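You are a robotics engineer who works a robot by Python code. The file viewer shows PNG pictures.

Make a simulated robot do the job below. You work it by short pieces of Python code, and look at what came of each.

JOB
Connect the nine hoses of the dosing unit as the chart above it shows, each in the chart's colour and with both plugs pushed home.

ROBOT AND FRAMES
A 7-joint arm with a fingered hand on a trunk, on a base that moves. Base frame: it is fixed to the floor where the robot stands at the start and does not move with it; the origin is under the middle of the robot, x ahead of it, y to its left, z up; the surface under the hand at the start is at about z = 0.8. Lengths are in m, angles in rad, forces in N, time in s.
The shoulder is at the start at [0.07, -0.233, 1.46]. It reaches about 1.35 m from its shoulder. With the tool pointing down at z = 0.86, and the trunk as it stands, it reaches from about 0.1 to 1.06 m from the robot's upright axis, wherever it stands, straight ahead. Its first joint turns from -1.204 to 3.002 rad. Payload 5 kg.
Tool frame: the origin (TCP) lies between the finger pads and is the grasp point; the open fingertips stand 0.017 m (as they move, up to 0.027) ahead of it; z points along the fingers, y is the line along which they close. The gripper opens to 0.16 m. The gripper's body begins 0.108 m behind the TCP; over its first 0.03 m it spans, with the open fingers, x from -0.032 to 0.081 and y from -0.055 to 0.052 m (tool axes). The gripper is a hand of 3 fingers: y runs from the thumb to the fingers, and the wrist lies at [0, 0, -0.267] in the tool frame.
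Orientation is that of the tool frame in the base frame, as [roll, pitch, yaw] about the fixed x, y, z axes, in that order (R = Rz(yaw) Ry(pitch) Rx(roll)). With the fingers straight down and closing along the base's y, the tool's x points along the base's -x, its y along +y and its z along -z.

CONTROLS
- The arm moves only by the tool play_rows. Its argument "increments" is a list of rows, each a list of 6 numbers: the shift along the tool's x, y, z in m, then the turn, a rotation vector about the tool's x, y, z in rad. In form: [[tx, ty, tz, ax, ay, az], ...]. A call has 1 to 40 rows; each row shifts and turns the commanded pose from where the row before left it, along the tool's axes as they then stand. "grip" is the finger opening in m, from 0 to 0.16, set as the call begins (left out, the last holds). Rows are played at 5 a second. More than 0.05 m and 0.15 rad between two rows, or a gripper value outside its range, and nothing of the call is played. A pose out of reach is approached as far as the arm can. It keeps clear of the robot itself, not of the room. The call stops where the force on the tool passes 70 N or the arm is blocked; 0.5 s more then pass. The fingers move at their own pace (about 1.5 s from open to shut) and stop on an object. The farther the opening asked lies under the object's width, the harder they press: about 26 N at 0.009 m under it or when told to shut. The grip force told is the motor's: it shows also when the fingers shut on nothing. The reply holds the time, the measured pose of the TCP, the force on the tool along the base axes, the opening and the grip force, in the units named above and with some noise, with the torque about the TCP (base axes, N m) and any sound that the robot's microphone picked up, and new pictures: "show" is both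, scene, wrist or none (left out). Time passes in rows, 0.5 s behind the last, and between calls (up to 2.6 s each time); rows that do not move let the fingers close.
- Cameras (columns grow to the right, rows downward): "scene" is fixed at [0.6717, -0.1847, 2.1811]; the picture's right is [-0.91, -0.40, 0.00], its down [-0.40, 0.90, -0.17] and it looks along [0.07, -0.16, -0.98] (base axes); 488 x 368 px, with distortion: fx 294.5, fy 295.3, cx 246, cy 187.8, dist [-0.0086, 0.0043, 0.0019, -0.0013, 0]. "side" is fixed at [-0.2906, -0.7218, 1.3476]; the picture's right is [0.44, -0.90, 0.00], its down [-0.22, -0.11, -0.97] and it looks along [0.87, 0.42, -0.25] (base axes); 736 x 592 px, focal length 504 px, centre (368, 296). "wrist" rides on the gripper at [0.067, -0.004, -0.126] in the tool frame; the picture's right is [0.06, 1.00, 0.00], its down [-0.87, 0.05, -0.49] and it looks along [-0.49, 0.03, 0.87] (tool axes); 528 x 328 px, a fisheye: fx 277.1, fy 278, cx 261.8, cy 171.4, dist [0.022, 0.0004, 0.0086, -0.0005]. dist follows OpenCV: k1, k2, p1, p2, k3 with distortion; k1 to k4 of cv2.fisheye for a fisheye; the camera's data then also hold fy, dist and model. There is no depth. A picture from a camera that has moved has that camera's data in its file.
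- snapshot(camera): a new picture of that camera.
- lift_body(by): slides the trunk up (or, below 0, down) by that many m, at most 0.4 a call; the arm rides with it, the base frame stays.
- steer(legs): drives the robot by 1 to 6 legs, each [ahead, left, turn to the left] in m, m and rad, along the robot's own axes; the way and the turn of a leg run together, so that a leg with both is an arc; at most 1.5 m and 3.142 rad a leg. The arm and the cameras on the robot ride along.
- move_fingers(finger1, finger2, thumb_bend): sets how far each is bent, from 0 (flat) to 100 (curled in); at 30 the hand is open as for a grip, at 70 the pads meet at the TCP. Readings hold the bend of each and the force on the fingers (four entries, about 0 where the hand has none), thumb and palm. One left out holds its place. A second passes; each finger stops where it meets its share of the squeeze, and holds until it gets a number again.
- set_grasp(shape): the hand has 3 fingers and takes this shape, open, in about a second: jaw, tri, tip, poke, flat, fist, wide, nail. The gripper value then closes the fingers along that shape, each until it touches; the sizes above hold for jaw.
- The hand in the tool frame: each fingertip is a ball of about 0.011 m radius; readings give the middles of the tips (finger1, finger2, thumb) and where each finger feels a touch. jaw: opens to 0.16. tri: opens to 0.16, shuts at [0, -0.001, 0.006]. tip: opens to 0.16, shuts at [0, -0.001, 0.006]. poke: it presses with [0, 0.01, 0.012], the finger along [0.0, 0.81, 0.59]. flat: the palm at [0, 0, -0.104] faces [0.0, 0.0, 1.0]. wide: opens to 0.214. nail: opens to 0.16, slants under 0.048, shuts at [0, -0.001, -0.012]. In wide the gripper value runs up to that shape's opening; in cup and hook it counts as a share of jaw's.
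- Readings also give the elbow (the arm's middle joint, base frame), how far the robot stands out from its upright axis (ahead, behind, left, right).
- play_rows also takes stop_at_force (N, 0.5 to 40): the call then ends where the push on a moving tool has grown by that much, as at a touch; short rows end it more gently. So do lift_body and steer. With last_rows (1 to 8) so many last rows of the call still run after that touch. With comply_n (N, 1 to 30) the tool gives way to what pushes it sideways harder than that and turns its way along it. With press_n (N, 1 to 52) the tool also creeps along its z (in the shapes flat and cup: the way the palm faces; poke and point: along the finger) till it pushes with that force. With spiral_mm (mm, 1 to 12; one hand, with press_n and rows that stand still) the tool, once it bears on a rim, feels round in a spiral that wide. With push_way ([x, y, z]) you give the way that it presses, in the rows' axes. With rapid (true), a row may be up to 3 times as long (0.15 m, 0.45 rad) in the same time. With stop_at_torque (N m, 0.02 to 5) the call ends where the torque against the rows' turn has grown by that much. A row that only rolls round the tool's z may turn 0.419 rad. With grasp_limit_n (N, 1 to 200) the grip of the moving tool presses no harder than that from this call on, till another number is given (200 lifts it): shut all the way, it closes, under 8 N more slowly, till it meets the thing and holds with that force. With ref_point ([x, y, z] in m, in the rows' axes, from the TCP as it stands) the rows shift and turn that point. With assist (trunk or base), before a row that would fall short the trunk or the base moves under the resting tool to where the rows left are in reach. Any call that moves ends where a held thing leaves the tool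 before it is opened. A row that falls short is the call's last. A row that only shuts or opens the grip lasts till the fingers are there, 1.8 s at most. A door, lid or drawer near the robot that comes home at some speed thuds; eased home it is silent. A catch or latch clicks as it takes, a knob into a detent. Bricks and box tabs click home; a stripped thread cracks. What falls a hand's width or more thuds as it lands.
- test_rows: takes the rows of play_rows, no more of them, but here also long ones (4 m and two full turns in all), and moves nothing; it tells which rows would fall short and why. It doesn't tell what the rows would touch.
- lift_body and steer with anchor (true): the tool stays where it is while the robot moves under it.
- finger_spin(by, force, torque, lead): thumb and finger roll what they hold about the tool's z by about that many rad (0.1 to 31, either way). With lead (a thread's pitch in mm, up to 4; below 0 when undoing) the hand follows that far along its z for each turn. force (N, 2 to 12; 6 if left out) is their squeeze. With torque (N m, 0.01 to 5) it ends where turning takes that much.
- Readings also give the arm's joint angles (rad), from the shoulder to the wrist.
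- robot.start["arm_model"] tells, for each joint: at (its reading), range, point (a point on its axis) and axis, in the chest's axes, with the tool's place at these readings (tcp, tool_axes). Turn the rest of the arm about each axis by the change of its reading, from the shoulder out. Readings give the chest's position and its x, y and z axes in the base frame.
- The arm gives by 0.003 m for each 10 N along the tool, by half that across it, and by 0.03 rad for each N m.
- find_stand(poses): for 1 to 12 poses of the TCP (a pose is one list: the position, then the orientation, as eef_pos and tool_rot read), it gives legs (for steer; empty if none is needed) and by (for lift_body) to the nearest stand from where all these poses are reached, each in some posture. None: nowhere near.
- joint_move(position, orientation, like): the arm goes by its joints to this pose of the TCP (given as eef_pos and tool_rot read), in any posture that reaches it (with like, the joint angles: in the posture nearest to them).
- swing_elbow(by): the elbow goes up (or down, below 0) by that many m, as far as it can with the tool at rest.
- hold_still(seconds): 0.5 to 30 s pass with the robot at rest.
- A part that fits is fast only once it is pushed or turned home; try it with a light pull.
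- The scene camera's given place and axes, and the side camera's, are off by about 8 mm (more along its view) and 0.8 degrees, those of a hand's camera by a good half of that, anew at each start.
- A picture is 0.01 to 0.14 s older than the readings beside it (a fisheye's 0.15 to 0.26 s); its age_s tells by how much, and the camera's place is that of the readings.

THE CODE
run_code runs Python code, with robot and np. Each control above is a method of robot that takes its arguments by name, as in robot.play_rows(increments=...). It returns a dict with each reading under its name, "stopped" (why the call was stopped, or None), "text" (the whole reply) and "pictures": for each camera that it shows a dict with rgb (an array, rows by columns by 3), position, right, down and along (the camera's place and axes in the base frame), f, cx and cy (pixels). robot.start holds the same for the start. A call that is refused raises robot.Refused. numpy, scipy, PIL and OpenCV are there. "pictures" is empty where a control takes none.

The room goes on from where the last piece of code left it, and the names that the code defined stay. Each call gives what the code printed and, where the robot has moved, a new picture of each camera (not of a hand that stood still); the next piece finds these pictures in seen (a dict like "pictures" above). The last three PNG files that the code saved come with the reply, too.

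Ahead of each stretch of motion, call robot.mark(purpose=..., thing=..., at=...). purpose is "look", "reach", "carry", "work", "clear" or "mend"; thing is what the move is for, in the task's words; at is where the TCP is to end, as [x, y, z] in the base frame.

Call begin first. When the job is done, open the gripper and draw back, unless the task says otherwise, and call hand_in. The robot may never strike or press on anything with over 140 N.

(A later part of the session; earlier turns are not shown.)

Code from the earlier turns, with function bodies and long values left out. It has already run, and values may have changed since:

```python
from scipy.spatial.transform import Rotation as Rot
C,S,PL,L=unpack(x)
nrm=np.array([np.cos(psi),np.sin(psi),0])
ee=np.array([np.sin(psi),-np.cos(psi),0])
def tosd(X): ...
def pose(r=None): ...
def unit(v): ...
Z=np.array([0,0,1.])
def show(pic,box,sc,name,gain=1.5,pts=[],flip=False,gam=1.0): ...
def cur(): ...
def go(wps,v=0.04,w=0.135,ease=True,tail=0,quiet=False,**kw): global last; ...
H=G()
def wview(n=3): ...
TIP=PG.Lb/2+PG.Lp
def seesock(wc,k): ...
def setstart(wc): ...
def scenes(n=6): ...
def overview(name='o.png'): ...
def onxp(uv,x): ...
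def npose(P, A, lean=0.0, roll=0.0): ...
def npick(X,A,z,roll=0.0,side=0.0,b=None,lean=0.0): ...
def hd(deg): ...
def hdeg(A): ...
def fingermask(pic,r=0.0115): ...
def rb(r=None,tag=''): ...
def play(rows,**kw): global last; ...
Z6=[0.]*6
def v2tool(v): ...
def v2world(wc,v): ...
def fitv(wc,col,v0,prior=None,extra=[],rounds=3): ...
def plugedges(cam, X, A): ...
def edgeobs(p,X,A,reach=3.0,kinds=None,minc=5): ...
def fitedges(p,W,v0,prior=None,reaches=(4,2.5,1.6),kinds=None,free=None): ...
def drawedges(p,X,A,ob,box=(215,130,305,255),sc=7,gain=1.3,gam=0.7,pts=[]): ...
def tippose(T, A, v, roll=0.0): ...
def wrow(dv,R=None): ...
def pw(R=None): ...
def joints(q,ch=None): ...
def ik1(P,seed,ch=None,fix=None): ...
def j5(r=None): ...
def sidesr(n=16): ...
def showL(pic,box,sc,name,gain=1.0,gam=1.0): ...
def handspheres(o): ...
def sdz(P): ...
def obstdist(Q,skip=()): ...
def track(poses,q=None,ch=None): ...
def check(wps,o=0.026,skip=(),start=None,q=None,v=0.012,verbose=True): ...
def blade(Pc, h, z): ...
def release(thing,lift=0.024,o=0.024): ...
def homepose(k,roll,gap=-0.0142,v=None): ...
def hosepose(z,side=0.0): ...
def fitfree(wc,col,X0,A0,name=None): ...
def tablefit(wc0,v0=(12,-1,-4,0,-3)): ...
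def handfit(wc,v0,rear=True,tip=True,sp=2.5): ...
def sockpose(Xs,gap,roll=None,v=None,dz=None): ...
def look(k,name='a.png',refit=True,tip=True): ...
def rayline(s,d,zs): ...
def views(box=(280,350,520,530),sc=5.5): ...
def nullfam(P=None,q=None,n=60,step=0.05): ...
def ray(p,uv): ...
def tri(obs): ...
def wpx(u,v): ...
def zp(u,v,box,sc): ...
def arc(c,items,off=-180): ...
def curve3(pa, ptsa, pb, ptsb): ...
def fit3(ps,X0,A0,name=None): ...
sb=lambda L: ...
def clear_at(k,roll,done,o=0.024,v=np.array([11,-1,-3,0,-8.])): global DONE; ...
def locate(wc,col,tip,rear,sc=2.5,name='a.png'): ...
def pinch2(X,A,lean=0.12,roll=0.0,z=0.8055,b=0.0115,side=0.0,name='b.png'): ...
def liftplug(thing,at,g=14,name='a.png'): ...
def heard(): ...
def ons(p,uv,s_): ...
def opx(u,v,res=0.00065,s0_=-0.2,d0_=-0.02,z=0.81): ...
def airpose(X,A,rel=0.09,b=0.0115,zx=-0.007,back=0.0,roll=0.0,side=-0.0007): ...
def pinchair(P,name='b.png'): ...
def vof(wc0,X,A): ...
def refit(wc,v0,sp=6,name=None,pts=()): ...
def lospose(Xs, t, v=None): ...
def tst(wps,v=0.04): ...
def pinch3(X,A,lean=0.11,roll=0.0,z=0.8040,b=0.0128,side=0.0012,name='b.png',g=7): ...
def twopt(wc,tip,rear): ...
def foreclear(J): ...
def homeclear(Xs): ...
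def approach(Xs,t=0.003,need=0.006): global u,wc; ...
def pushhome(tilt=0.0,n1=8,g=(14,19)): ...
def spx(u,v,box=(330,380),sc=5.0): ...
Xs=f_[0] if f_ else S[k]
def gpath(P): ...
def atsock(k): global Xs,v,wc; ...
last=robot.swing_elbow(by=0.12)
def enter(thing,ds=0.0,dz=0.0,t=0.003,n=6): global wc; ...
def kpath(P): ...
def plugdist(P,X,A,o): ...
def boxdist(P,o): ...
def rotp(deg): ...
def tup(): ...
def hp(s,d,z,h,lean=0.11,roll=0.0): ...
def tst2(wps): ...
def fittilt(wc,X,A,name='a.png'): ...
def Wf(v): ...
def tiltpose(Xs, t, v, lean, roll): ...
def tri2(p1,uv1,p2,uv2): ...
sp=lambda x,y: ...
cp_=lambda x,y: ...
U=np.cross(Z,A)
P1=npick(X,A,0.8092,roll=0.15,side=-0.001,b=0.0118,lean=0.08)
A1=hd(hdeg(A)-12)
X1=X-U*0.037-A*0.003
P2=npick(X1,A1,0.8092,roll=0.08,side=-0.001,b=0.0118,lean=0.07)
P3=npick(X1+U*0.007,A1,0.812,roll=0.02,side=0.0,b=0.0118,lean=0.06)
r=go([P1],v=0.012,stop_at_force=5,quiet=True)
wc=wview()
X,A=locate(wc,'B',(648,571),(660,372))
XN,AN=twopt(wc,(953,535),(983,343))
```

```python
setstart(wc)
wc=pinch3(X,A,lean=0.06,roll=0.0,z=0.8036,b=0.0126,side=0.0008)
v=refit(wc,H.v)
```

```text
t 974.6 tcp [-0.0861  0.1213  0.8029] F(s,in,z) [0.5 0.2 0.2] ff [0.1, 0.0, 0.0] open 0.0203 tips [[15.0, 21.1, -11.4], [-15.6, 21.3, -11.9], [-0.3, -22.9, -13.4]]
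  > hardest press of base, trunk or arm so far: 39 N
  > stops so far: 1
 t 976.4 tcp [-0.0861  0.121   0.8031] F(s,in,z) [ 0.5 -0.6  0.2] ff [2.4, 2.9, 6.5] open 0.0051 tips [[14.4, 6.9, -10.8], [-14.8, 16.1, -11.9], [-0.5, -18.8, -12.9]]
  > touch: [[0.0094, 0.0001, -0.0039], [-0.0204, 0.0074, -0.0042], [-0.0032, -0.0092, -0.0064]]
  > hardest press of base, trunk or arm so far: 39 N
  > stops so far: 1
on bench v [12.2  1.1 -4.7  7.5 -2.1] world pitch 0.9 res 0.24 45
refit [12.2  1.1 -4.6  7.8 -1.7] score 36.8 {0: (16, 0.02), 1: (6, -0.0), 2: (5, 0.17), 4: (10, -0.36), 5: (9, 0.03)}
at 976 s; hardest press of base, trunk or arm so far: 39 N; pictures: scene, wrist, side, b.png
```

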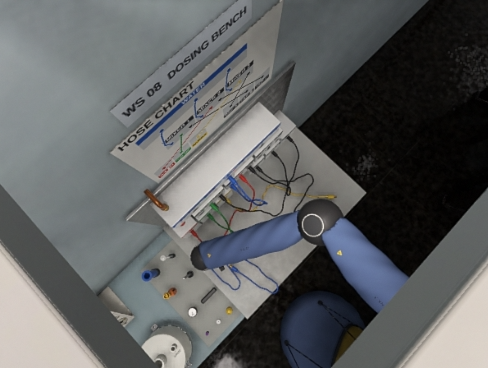

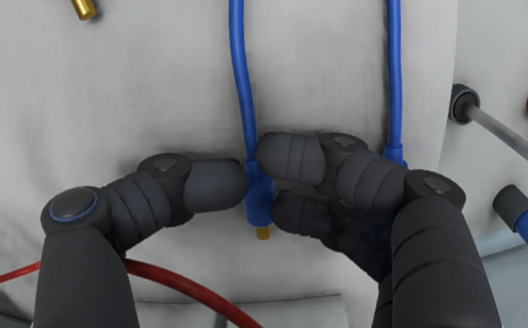

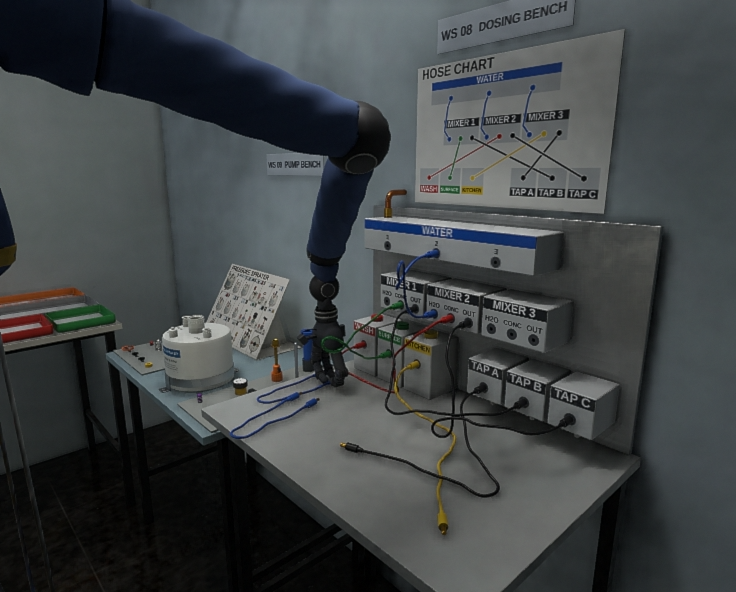

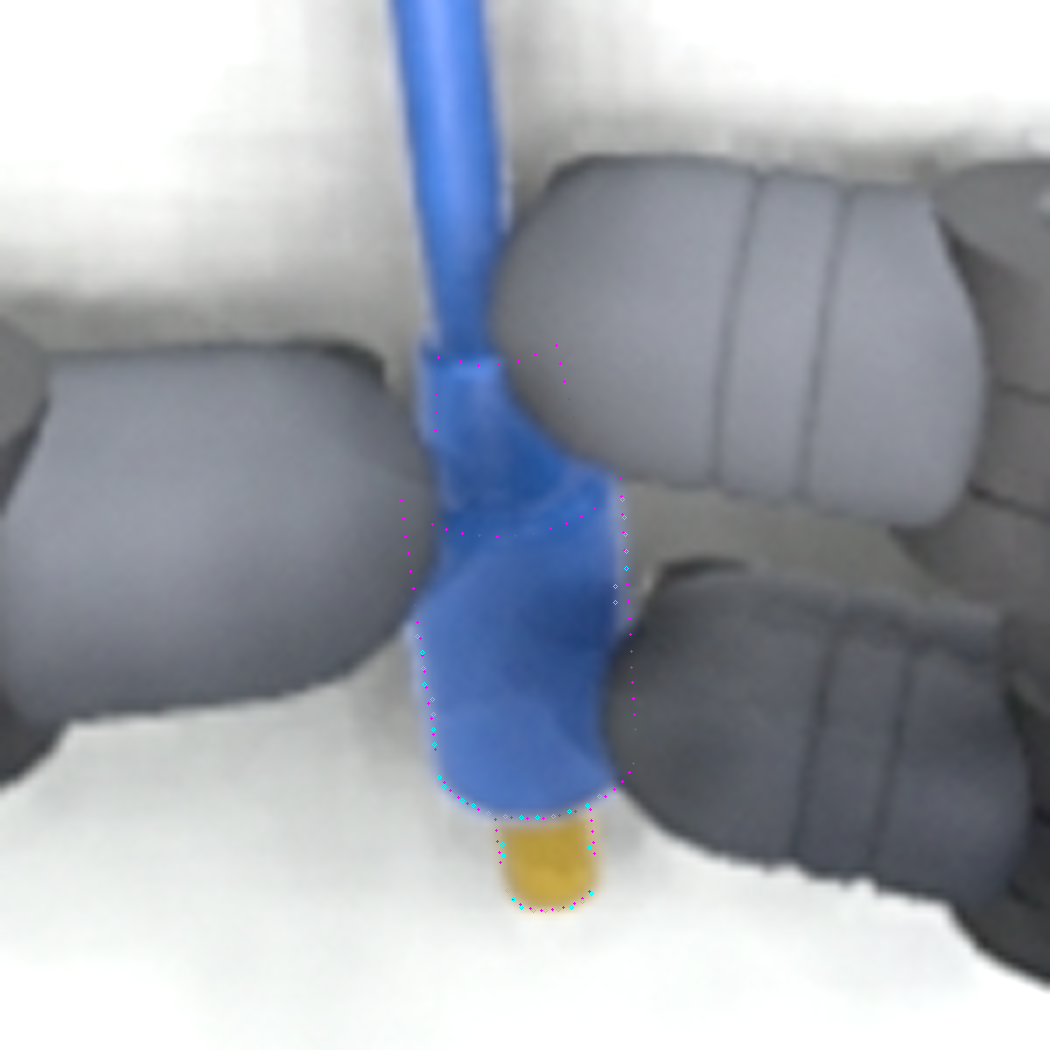

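```python
k='M1H'; H.roll=-0.28; H.dz=0.0
Pend=sockpose(S[k]-Z*0.003,0.025,v=[12.2,0,-4,0,-2]); print(tosd(Pend[0]))
Wa=[hp(-0.088,0.128,0.818,-9,0.07,0.0),hp(-0.093,0.16,0.87,-4,0.12,-0.04),hp(-0.085,0.165,0.955,0,0.2,-0.12),hp(-0.05,0.125,1.02,0,0.22,-0.24)]
print(tst2(Wa+[Pend])); q=check(Wa+[Pend],o=0.006)
robot.mark(purpose='carry',thing='blue hose plug to MIXER 1 H2O',at=[float(x) for x in Pend[0]])
go(Wa,v=0.02,w=0.11,grip=0.0,grasp_limit_n=12)
wc=views(box=(220,260,460,450),sc=5.5); v=refit(wc,H.v)
```

```text
[0.0012 0.0634 1.0175]
6
every row is in reach
fingertips at the last pose, as now bent (base frame): [[0.796, -0.166, 1.025], [0.827, -0.168, 1.026], [0.801, -0.193, 1.035]]
28 steps; {'M1C': (17, 'thumb', 27), 'table': (14, 'thumb', 0)} q end [ 1.64  0.55 -2.11  1.38 -1.31 -0.03  1.21] min margin j5 0.15 j5 [-0.097  0.092  1.364]
 t 979.8 tcp [-0.0505  0.1248  1.0198] F(s,in,z) [-0.7  0.2  0.7] ff [3.2, 4.2, 9.6] open 0.0031 tips [[14.4, 6.9, -10.8], [-14.3, 15.8, -11.3], [-0.3, -17.1, -12.6]]
  > touch: [[0.0087, 0.0004, -0.0046], [-0.0189, 0.0078, -0.0036], [-0.0025, -0.0097, -0.0048]]
  > hardest press of base, trunk or arm so far: 39 N
  > stops so far: 1
refit [12.2  0.7 -5.6  5.6 -2.5] score 48.2 {0: (14, 0.06), 1: (8, -0.28), 2: (5, -0.03), 3: (6, 0.24), 4: (10, 0.08), 5: (8, 0.24)}
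at 980 s; hardest press of base, trunk or arm so far: 39 N; pictures: scene, wrist, side, a.png, b.png, c.png
```

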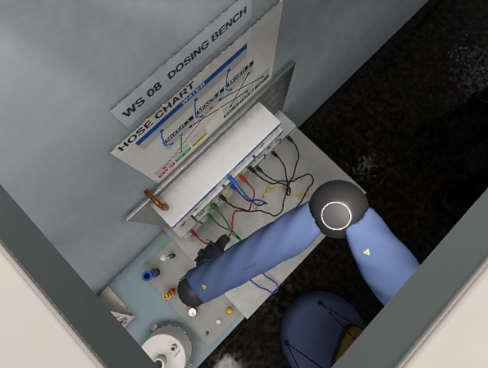

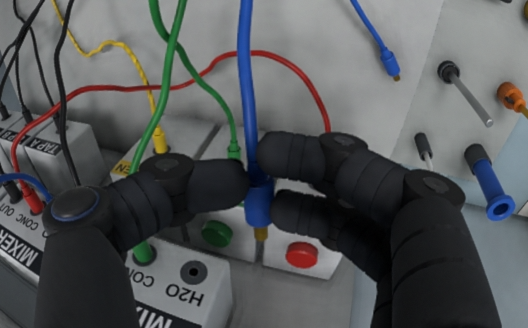

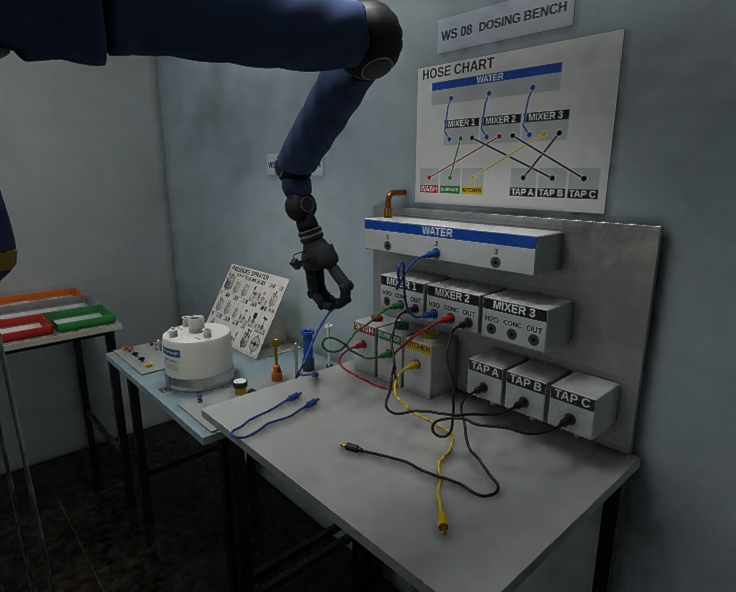

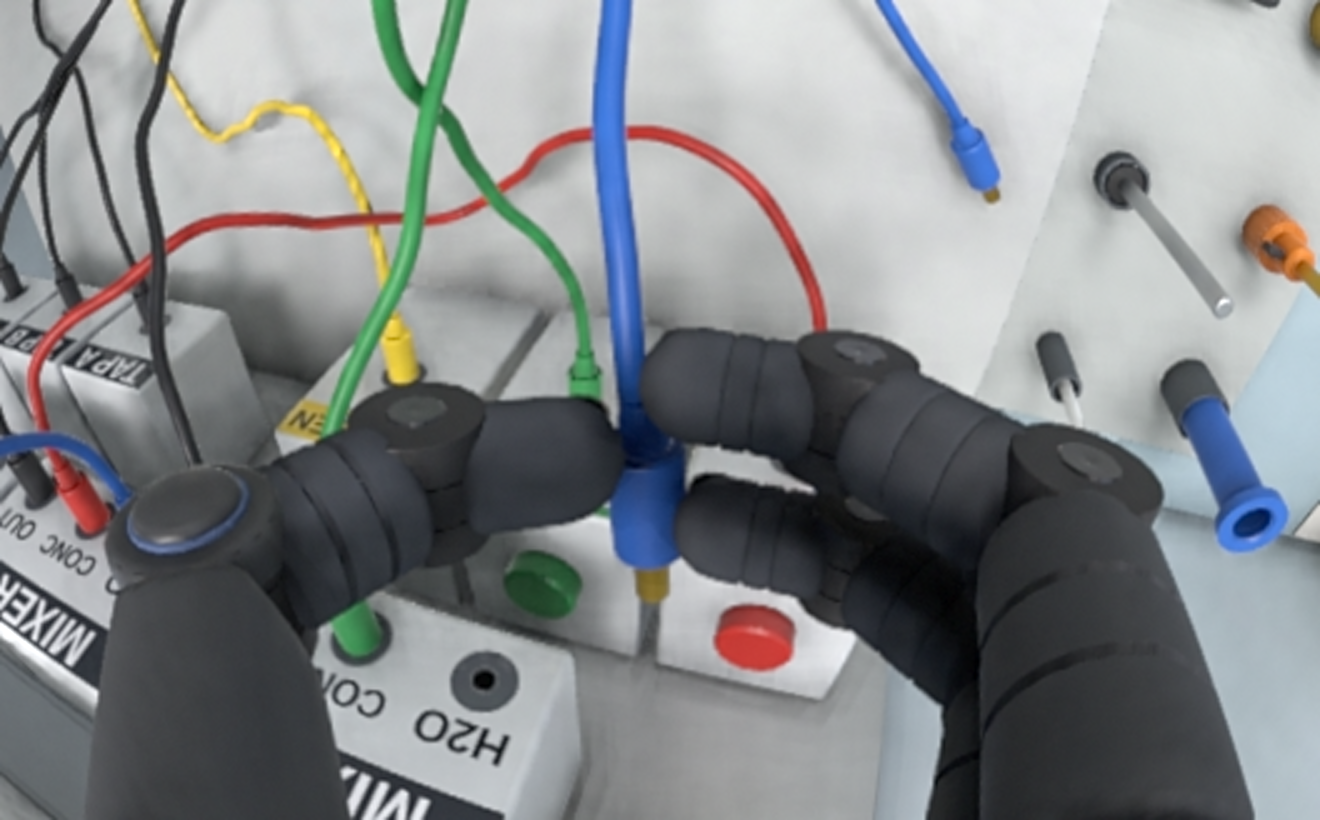

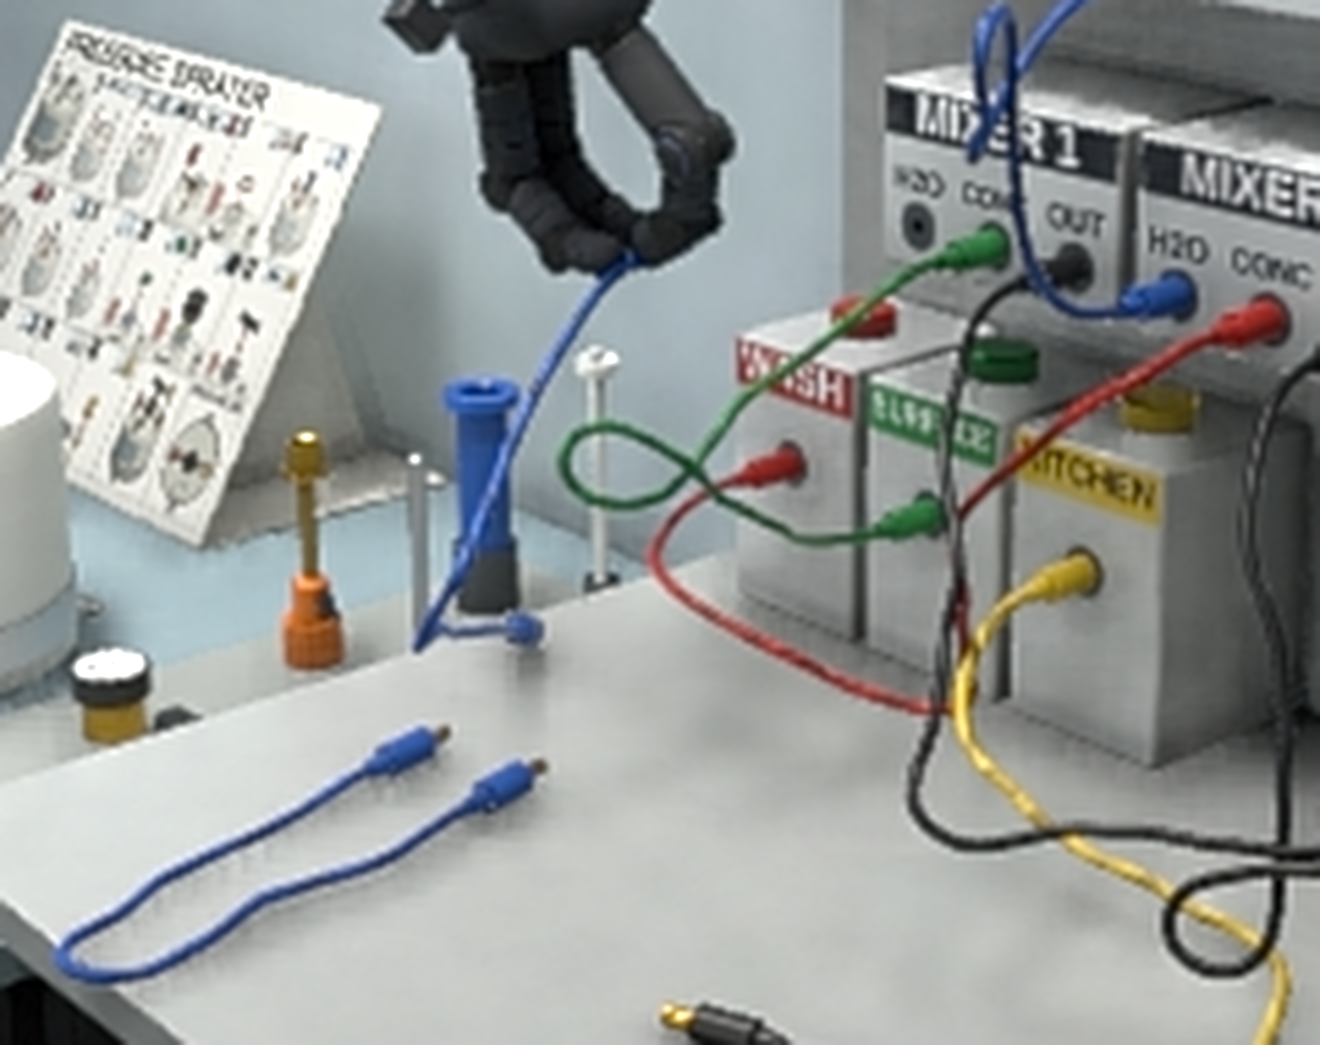

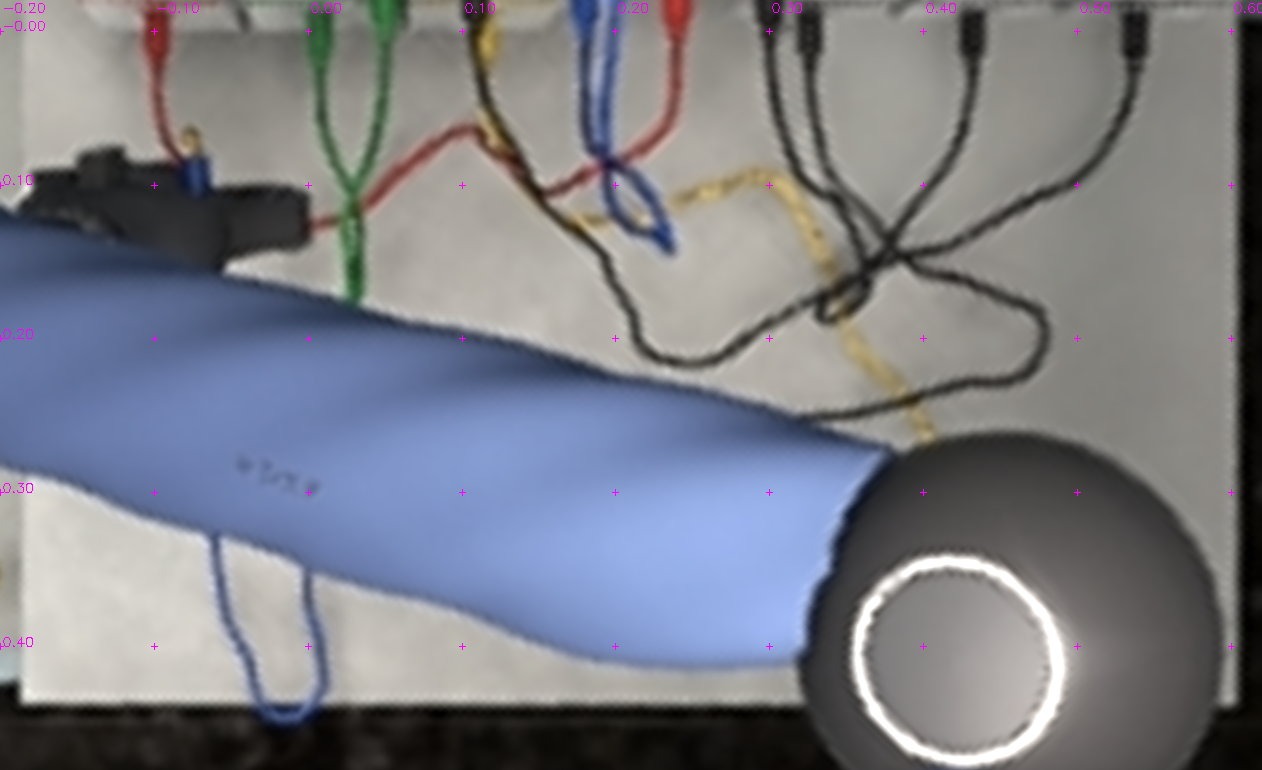

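```python
H.v=np.array([12.2,0.7,-5.0,5.6,-2.5]); Pend=sockpose(S[k]-Z*0.003,0.025)
print(boxdist(sockpose(S[k],-0.0142),0.004))
go([hp(-0.015,0.083,1.021,-3,0.16,-0.28),Pend],v=0.016,w=0.06,tail=4,grip=0.0,grasp_limit_n=13)
atsock(k)
sv=sidesr(4); showL(sv,(260,220,470,450),4.5,'b.png',1.5,0.85)
```

```text
{'mixers': (-5, 'frontf'), 'water': (2, 'palm-150'), 'M1C': (5, 'thumb'), 'table': (np.float64(211.7), 'rearf')}
 t 982.4 tcp [0.0016 0.0646 1.0169] F(s,in,z) [ 0.1 -0.1 -0.2] ff [3.2, 4.2, 9.5] open 0.0031 tips [[14.4, 6.9, -10.8], [-14.3, 15.8, -11.3], [-0.3, -17.1, -12.6]]
  > touch: [[0.0093, 0.0009, -0.0046], [-0.0185, 0.0076, -0.0035], [-0.0024, -0.0088, -0.0047]]
  > hardest press of base, trunk or arm so far: 39 N
  > stops so far: 1
ring (array([0.2, 0. , 1. ]), array([12.01, 67.  ,  0.05]))
refit [12.2  0.8 -5.8  5.9 -2.6] score 37.5 {0: (14, -0.04), 1: (7, 0.28), 2: (5, -0.31), 4: (9, 0.03), 5: (8, 0.04)}
home clear 0.07 elbow [0.5115, -0.3112, 1.5622] q [1.646, 0.553, -2.115, 1.395, -1.319, -0.047, 1.323]
at 983 s; hardest press of base, trunk or arm so far: 39 N; pictures: scene, wrist, side, a.png, b.png
```

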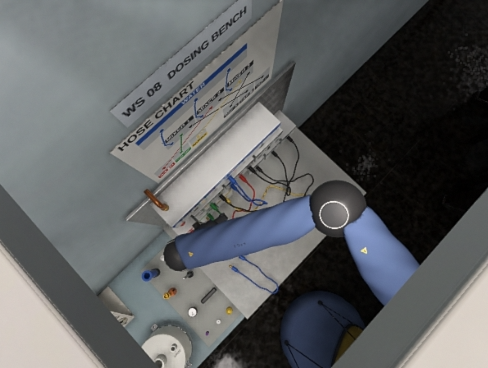

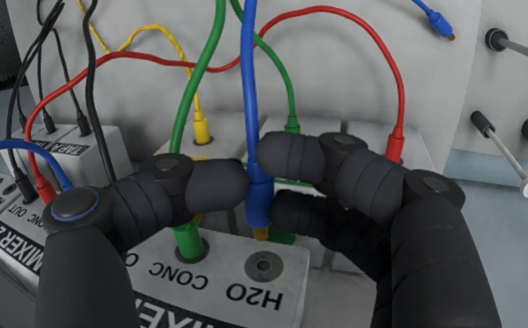

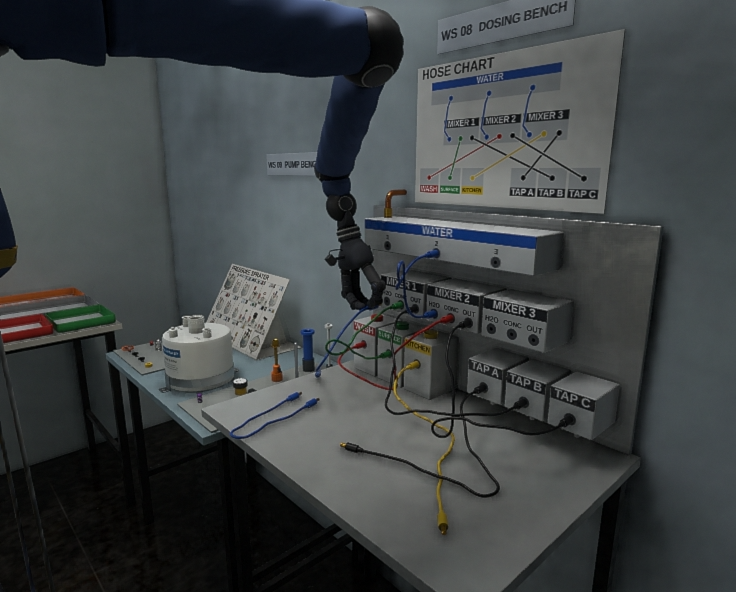

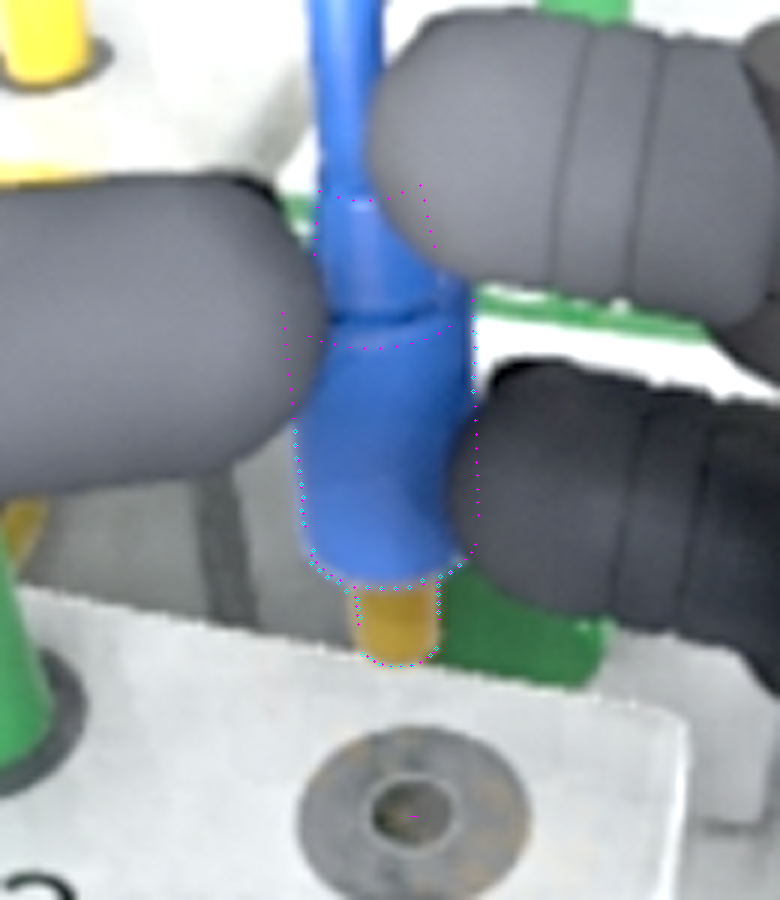

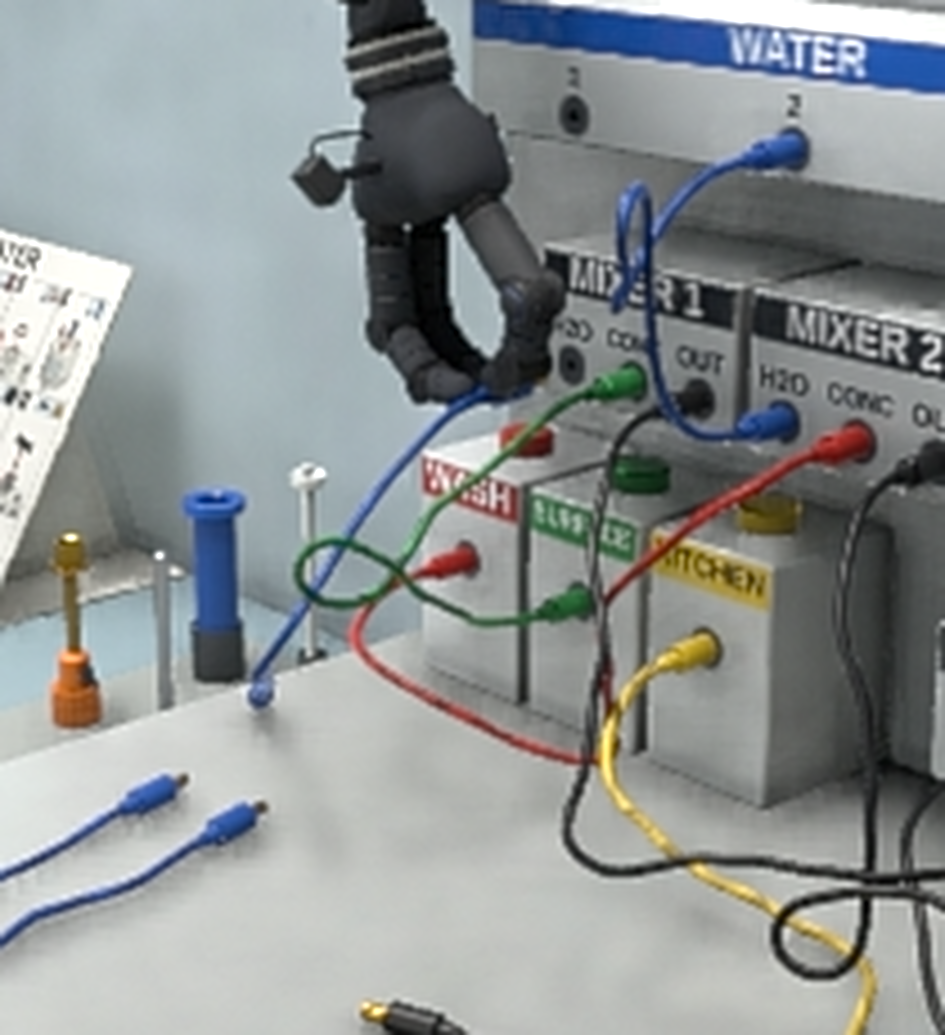

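```python
def tiltpose2(Xs,t,v,lean,roll,yaw):
    R=npose(Xs,nrm,0,roll)[1]@Rot.from_rotvec([0,-lean,0]).as_matrix()@Rot.from_rotvec([0,0,np.radians(yaw)]).as_matrix(); x_,a_=v2tool(v)
    cam_t=wc['tool'][1].T@(wc['position']-wc['tool'][0]); u=R@unit(x_+a_*TIP-cam_t)
    return (Xs-u*t-R@(x_+a_*TIP),R),u
H.v=v.copy()
for yw in (5.9,3.5,1.5,0.5):
    Ph_,_=tiltpose2(Xs+nrm*0.0142,0.0,H.v,0.10,-0.28,yw); print(yw,boxdist(Ph_,0.004))
P,u=tiltpose2(Xs,0.003,H.v,0.085,-0.28,3.5); x_,a_=v2tool(H.v); print('plug dir',np.degrees([(P[1]@a_)@ee,(P[1]@a_)[2]]).round(1))
setstart(wc); go([P],v=0.010,w=0.04,tail=3)
wc=wview(); show(wc,(195,130,325,280),6,'a.png',1.6,gam=0.7,pts=[Xs])
```

```text
5.9 {'mixers': (-4, 'frontf'), 'water': (3, 'palm-150'), 'M1C': (4, 'thumb'), 'table': (np.float64(212.1), 'rearf')}
3.5 {'mixers': (-3, 'frontf'), 'water': (3, 'palm-150'), 'M1C': (3, 'thumb'), 'table': (np.float64(212.5), 'rearf')}
1.5 {'mixers': (-2, 'frontf'), 'water': (3, 'palm-150'), 'M1C': (3, 'thumb'), 'table': (np.float64(212.9), 'rearf')}
0.5 {'mixers': (-2, 'frontf'), 'water': (3, 'palm-150'), 'M1C': (3, 'thumb'), 'table': (np.float64(213.1), 'rearf')}
plug dir [-2.9  1.5]
 t 984.1 tcp [0.001  0.0402 1.0214] F(s,in,z) [ 0.1 -0.3 -0.4] ff [3.2, 4.1, 9.6] open 0.0031 tips [[14.4, 6.9, -10.8], [-14.3, 15.8, -11.3], [-0.3, -17.1, -12.6]]
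  > touch: [[0.0081, -0.0003, -0.0047], [-0.02, 0.0082, -0.0044], [-0.0024, -0.01, -0.0049]]
  > hardest press of base, trunk or arm so far: 39 N
  > stops so far: 1
at 984 s; hardest press of base, trunk or arm so far: 39 N; pictures: scene, wrist, side, a.png
```

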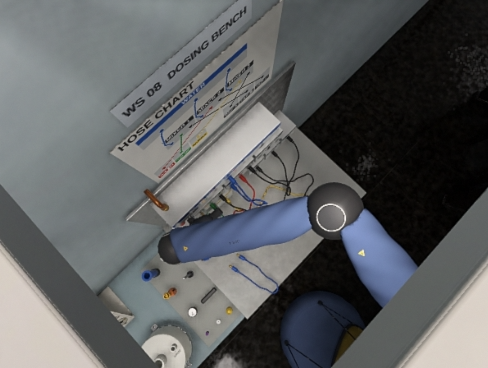

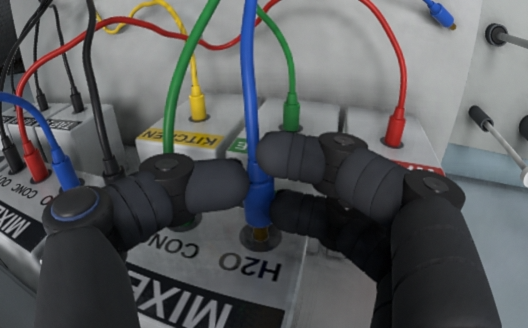

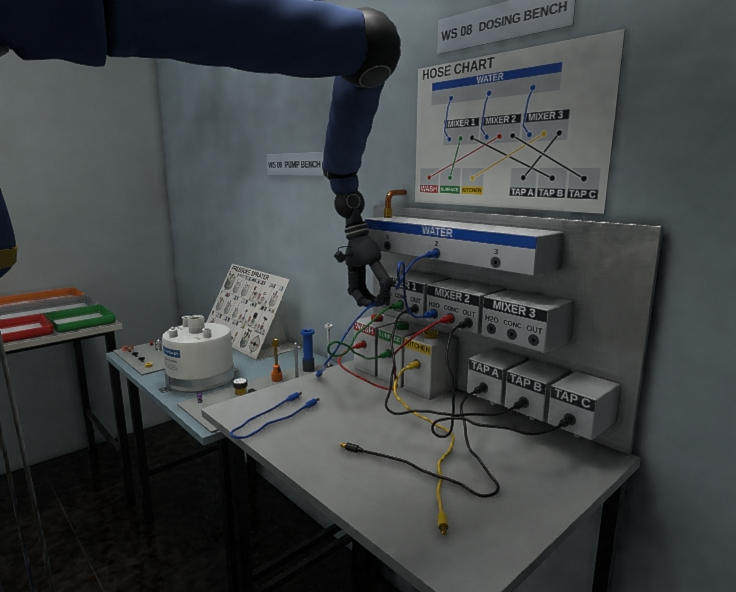

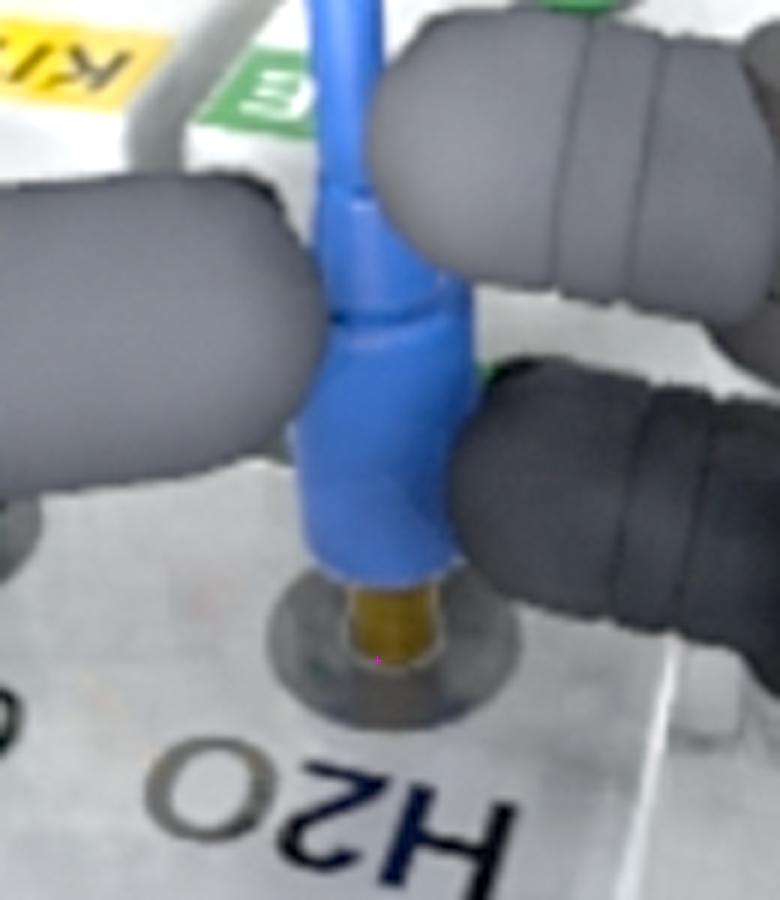

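```python
enter('blue hose plug into MIXER 1 H2O',ds=0.0,dz=0.0004,t=0.002,n=7)
```

```text
t 986.4 tcp [0.0016 0.0372 1.0204] F(s,in,z) [ 0.1 -1.5 -0.3] ff [4.3, 6.5, 13.4] open 0.0031 tips [[14.4, 6.9, -10.8], [-14.3, 15.8, -11.3], [-0.3, -17.1, -12.6]]
  > touch: [[0.0087, 0.0001, -0.0036], [-0.0186, 0.0075, -0.0036], [-0.0018, -0.0092, -0.0048]]
  > hardest press of base, trunk or arm so far: 39 N
  > stops so far: 1
home clear 0.069 j5 [-0.098  0.07   1.366]
at 986 s; hardest press of base, trunk or arm so far: 39 N; pictures: scene, wrist, side, a.png
```

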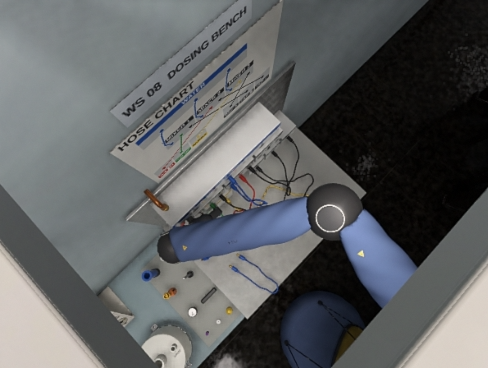

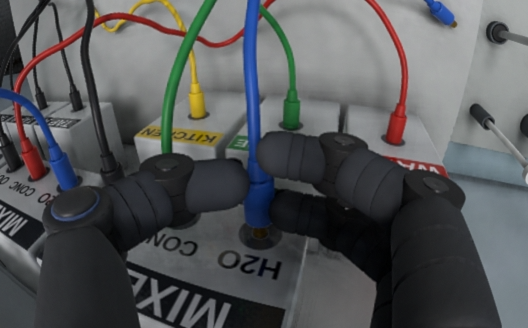

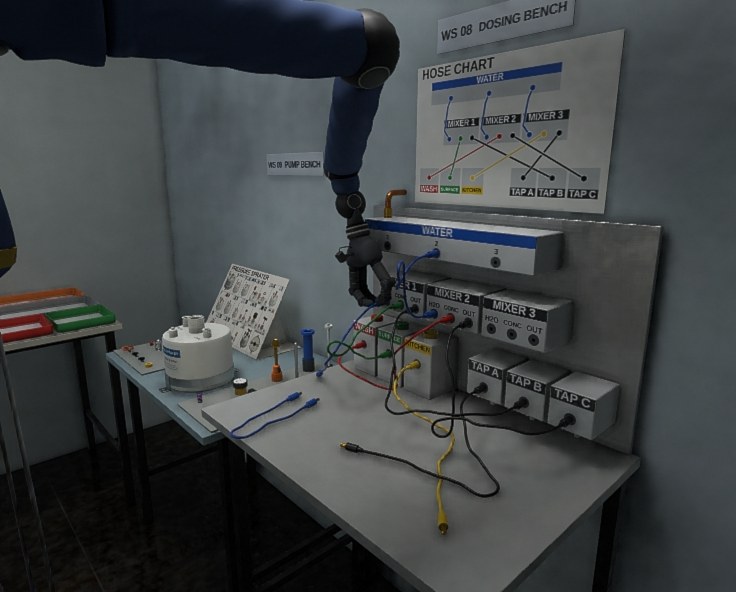

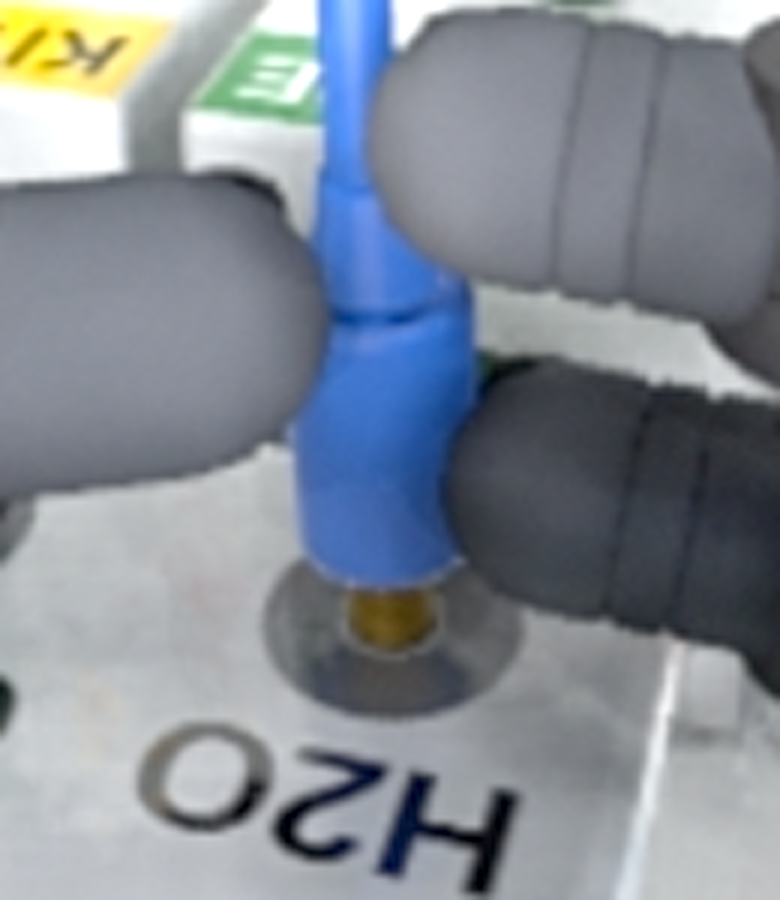

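```python
R=pose()[1]; tr=list(R.T@(-ee*0.0014+Z*0.0006)/5)
play([Z6]+[tr+[0,-0.004,-0.007]]*5+[Z6]*2,press_n=10,push_way=pw(),grip=0.0,grasp_limit_n=14)
if not heard() and not last['stopped'] and 'leant' not in last['text']:
    play([Z6]*12,press_n=16,push_way=pw(),grip=0.0,grasp_limit_n=19)
print(heard()); wc=wview(); show(wc,(195,130,325,280),6,'a.png',1.6,gam=0.7); print(boxdist(pose(),0.004))
```

```text
t 988.1 tcp [0.001  0.0325 1.0212] F(s,in,z) [ 1.1 -7.1 -0.7] ff [6.0, 5.8, 17.9] open 0.0019 tips [[15.4, 7.0, -9.9], [-14.9, 13.7, -10.7], [-0.3, -17.1, -12.6]]
  > touch: [[0.0087, 0.0012, -0.0052], [-0.0199, 0.0064, -0.0039], [-0.0022, -0.0089, -0.005]]
  > hardest press of base, trunk or arm so far: 39 N
  > stops so far: 1
 t 990.9 tcp [0.0012 0.0312 1.0214] F(s,in,z) [  1.4 -14.4   0.8] ff [10.1, 8.6, 24.2] open 0.0014 tips [[15.4, 7.0, -9.9], [-14.9, 13.7, -10.7], [-0.3, -17.1, -12.6]]
  > touch: [[0.0092, 0.0019, -0.0047], [-0.0199, 0.0068, -0.0026], [-0.0033, -0.0091, -0.0049]]
  > hardest press of base, trunk or arm so far: 39 N
  > stops so far: 1
[]
{'mixers': (5, 'frontf'), 'water': (10, 'palm-150'), 'M1C': (7, 'thumb'), 'table': (np.float64(213.8), 'rearf')}
at 991 s; hardest press of base, trunk or arm so far: 39 N; pictures: scene, wrist, side, a.png
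```

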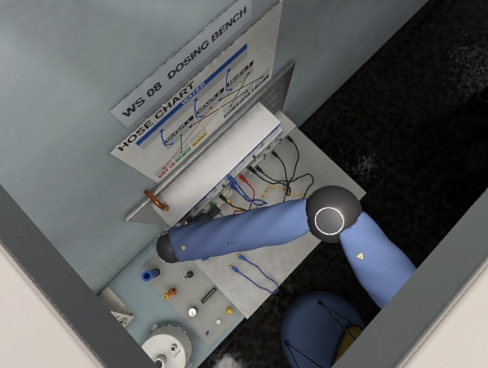

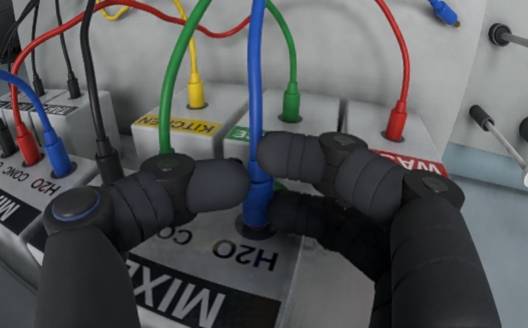

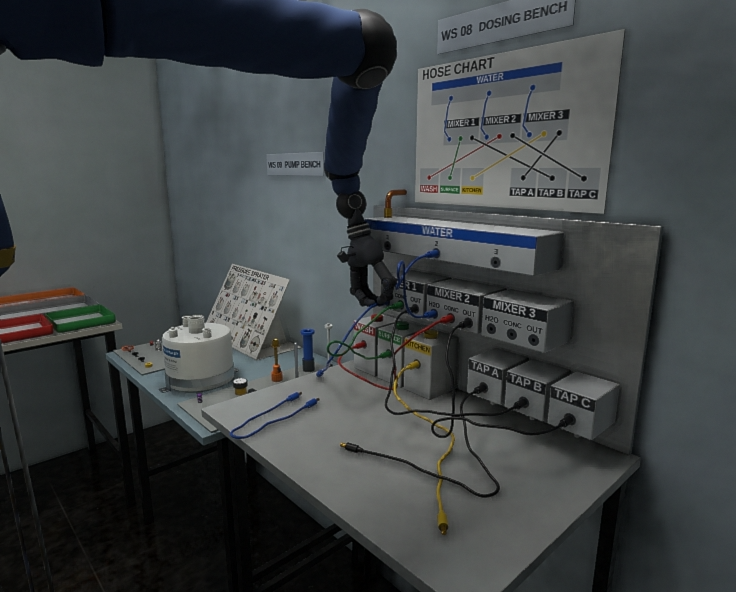

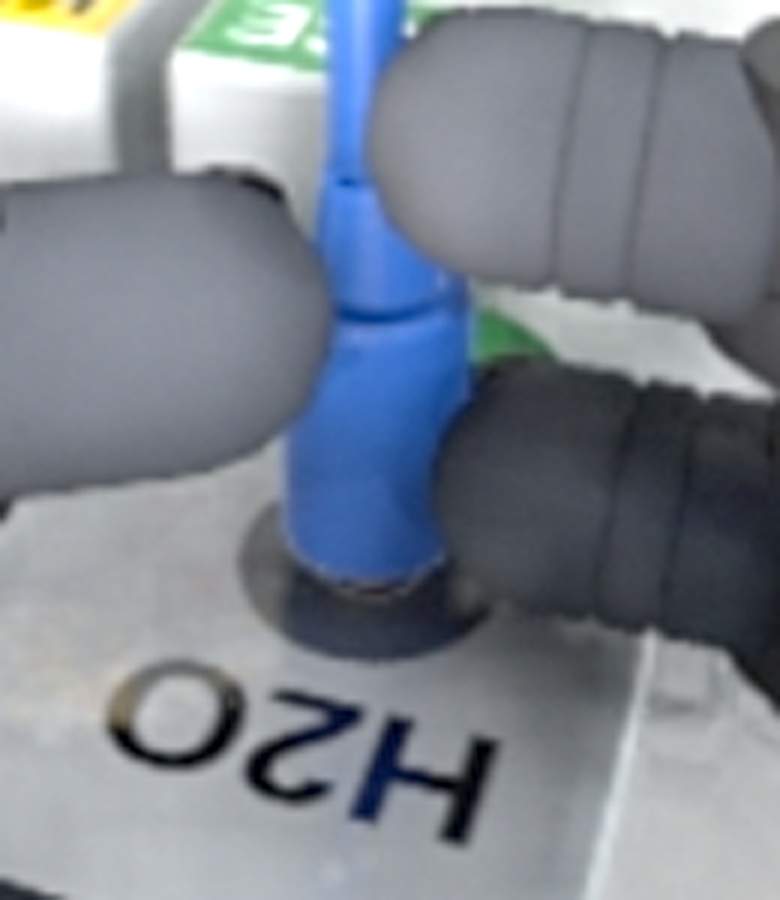

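```python
print(last['text'])
sv=sidesr(12); showL(sv,(345,275,425,330),15,'b.png',1.9,0.7)
wc=wview(5); show(wc,(100,120,300,280),6,'a.png',1.9,gam=0.6,pts=[S['M1C'],S['M1C']-nrm*0.0125,S['M1C']-nrm*0.025,S['M1C']-nrm*0.036])
```

```text
time: 990.9
eef_pos: [0.8377, -0.1921, 1.0214]
tool_rot: [-2.861, 0.106, 2.768]
wrist_force: [-13.5, 4.9, 2.6]
mean force: [-13.92, 3.9, 0.76]
moment: [0.01, -0.09, -0.04]
opening: 0.0014
finger_force: 19.1
shape: nail
bend: [75.0, 73.0, 59.0]
finger forces: [10.1, 8.6, 0.0, 0.0, 24.2, 0.0]
fingertips: [[0.0154, 0.007, -0.0099], [-0.0149, 0.0137, -0.0107], [-0.0003, -0.0171, -0.0126]]
touch: [[0.0092, 0.0019, -0.0047], [-0.0199, 0.0068, -0.0026], [-0.0033, -0.0091, -0.0049]]
joint angles: [1.641, 0.527, -2.121, 1.293, -1.302, -0.017, 1.168]
elbow: [0.52, -0.2985, 1.5573]
joints allow a turn about the tool's z of: [1.92, -4.189]
trunk travel left (down, up): [-0.929, 0.011]
robot x, y, heading: [-0.0515, 0.1888, -0.007]
stands out: [0.961, 0.28, 0.28, 0.595]
chest position: [-0.0455, 0.1856, 1.5422]
chest axes: [[1.0, -0.0015, -0.0039], [0.0015, 1.0, 0.0035], [0.0039, -0.0035, 1.0]]
hardest press of base, trunk or arm so far: 39 N
stops so far: 1
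at 991 s; hardest press of base, trunk or arm so far: 39 N; pictures: b.png, a.png
```

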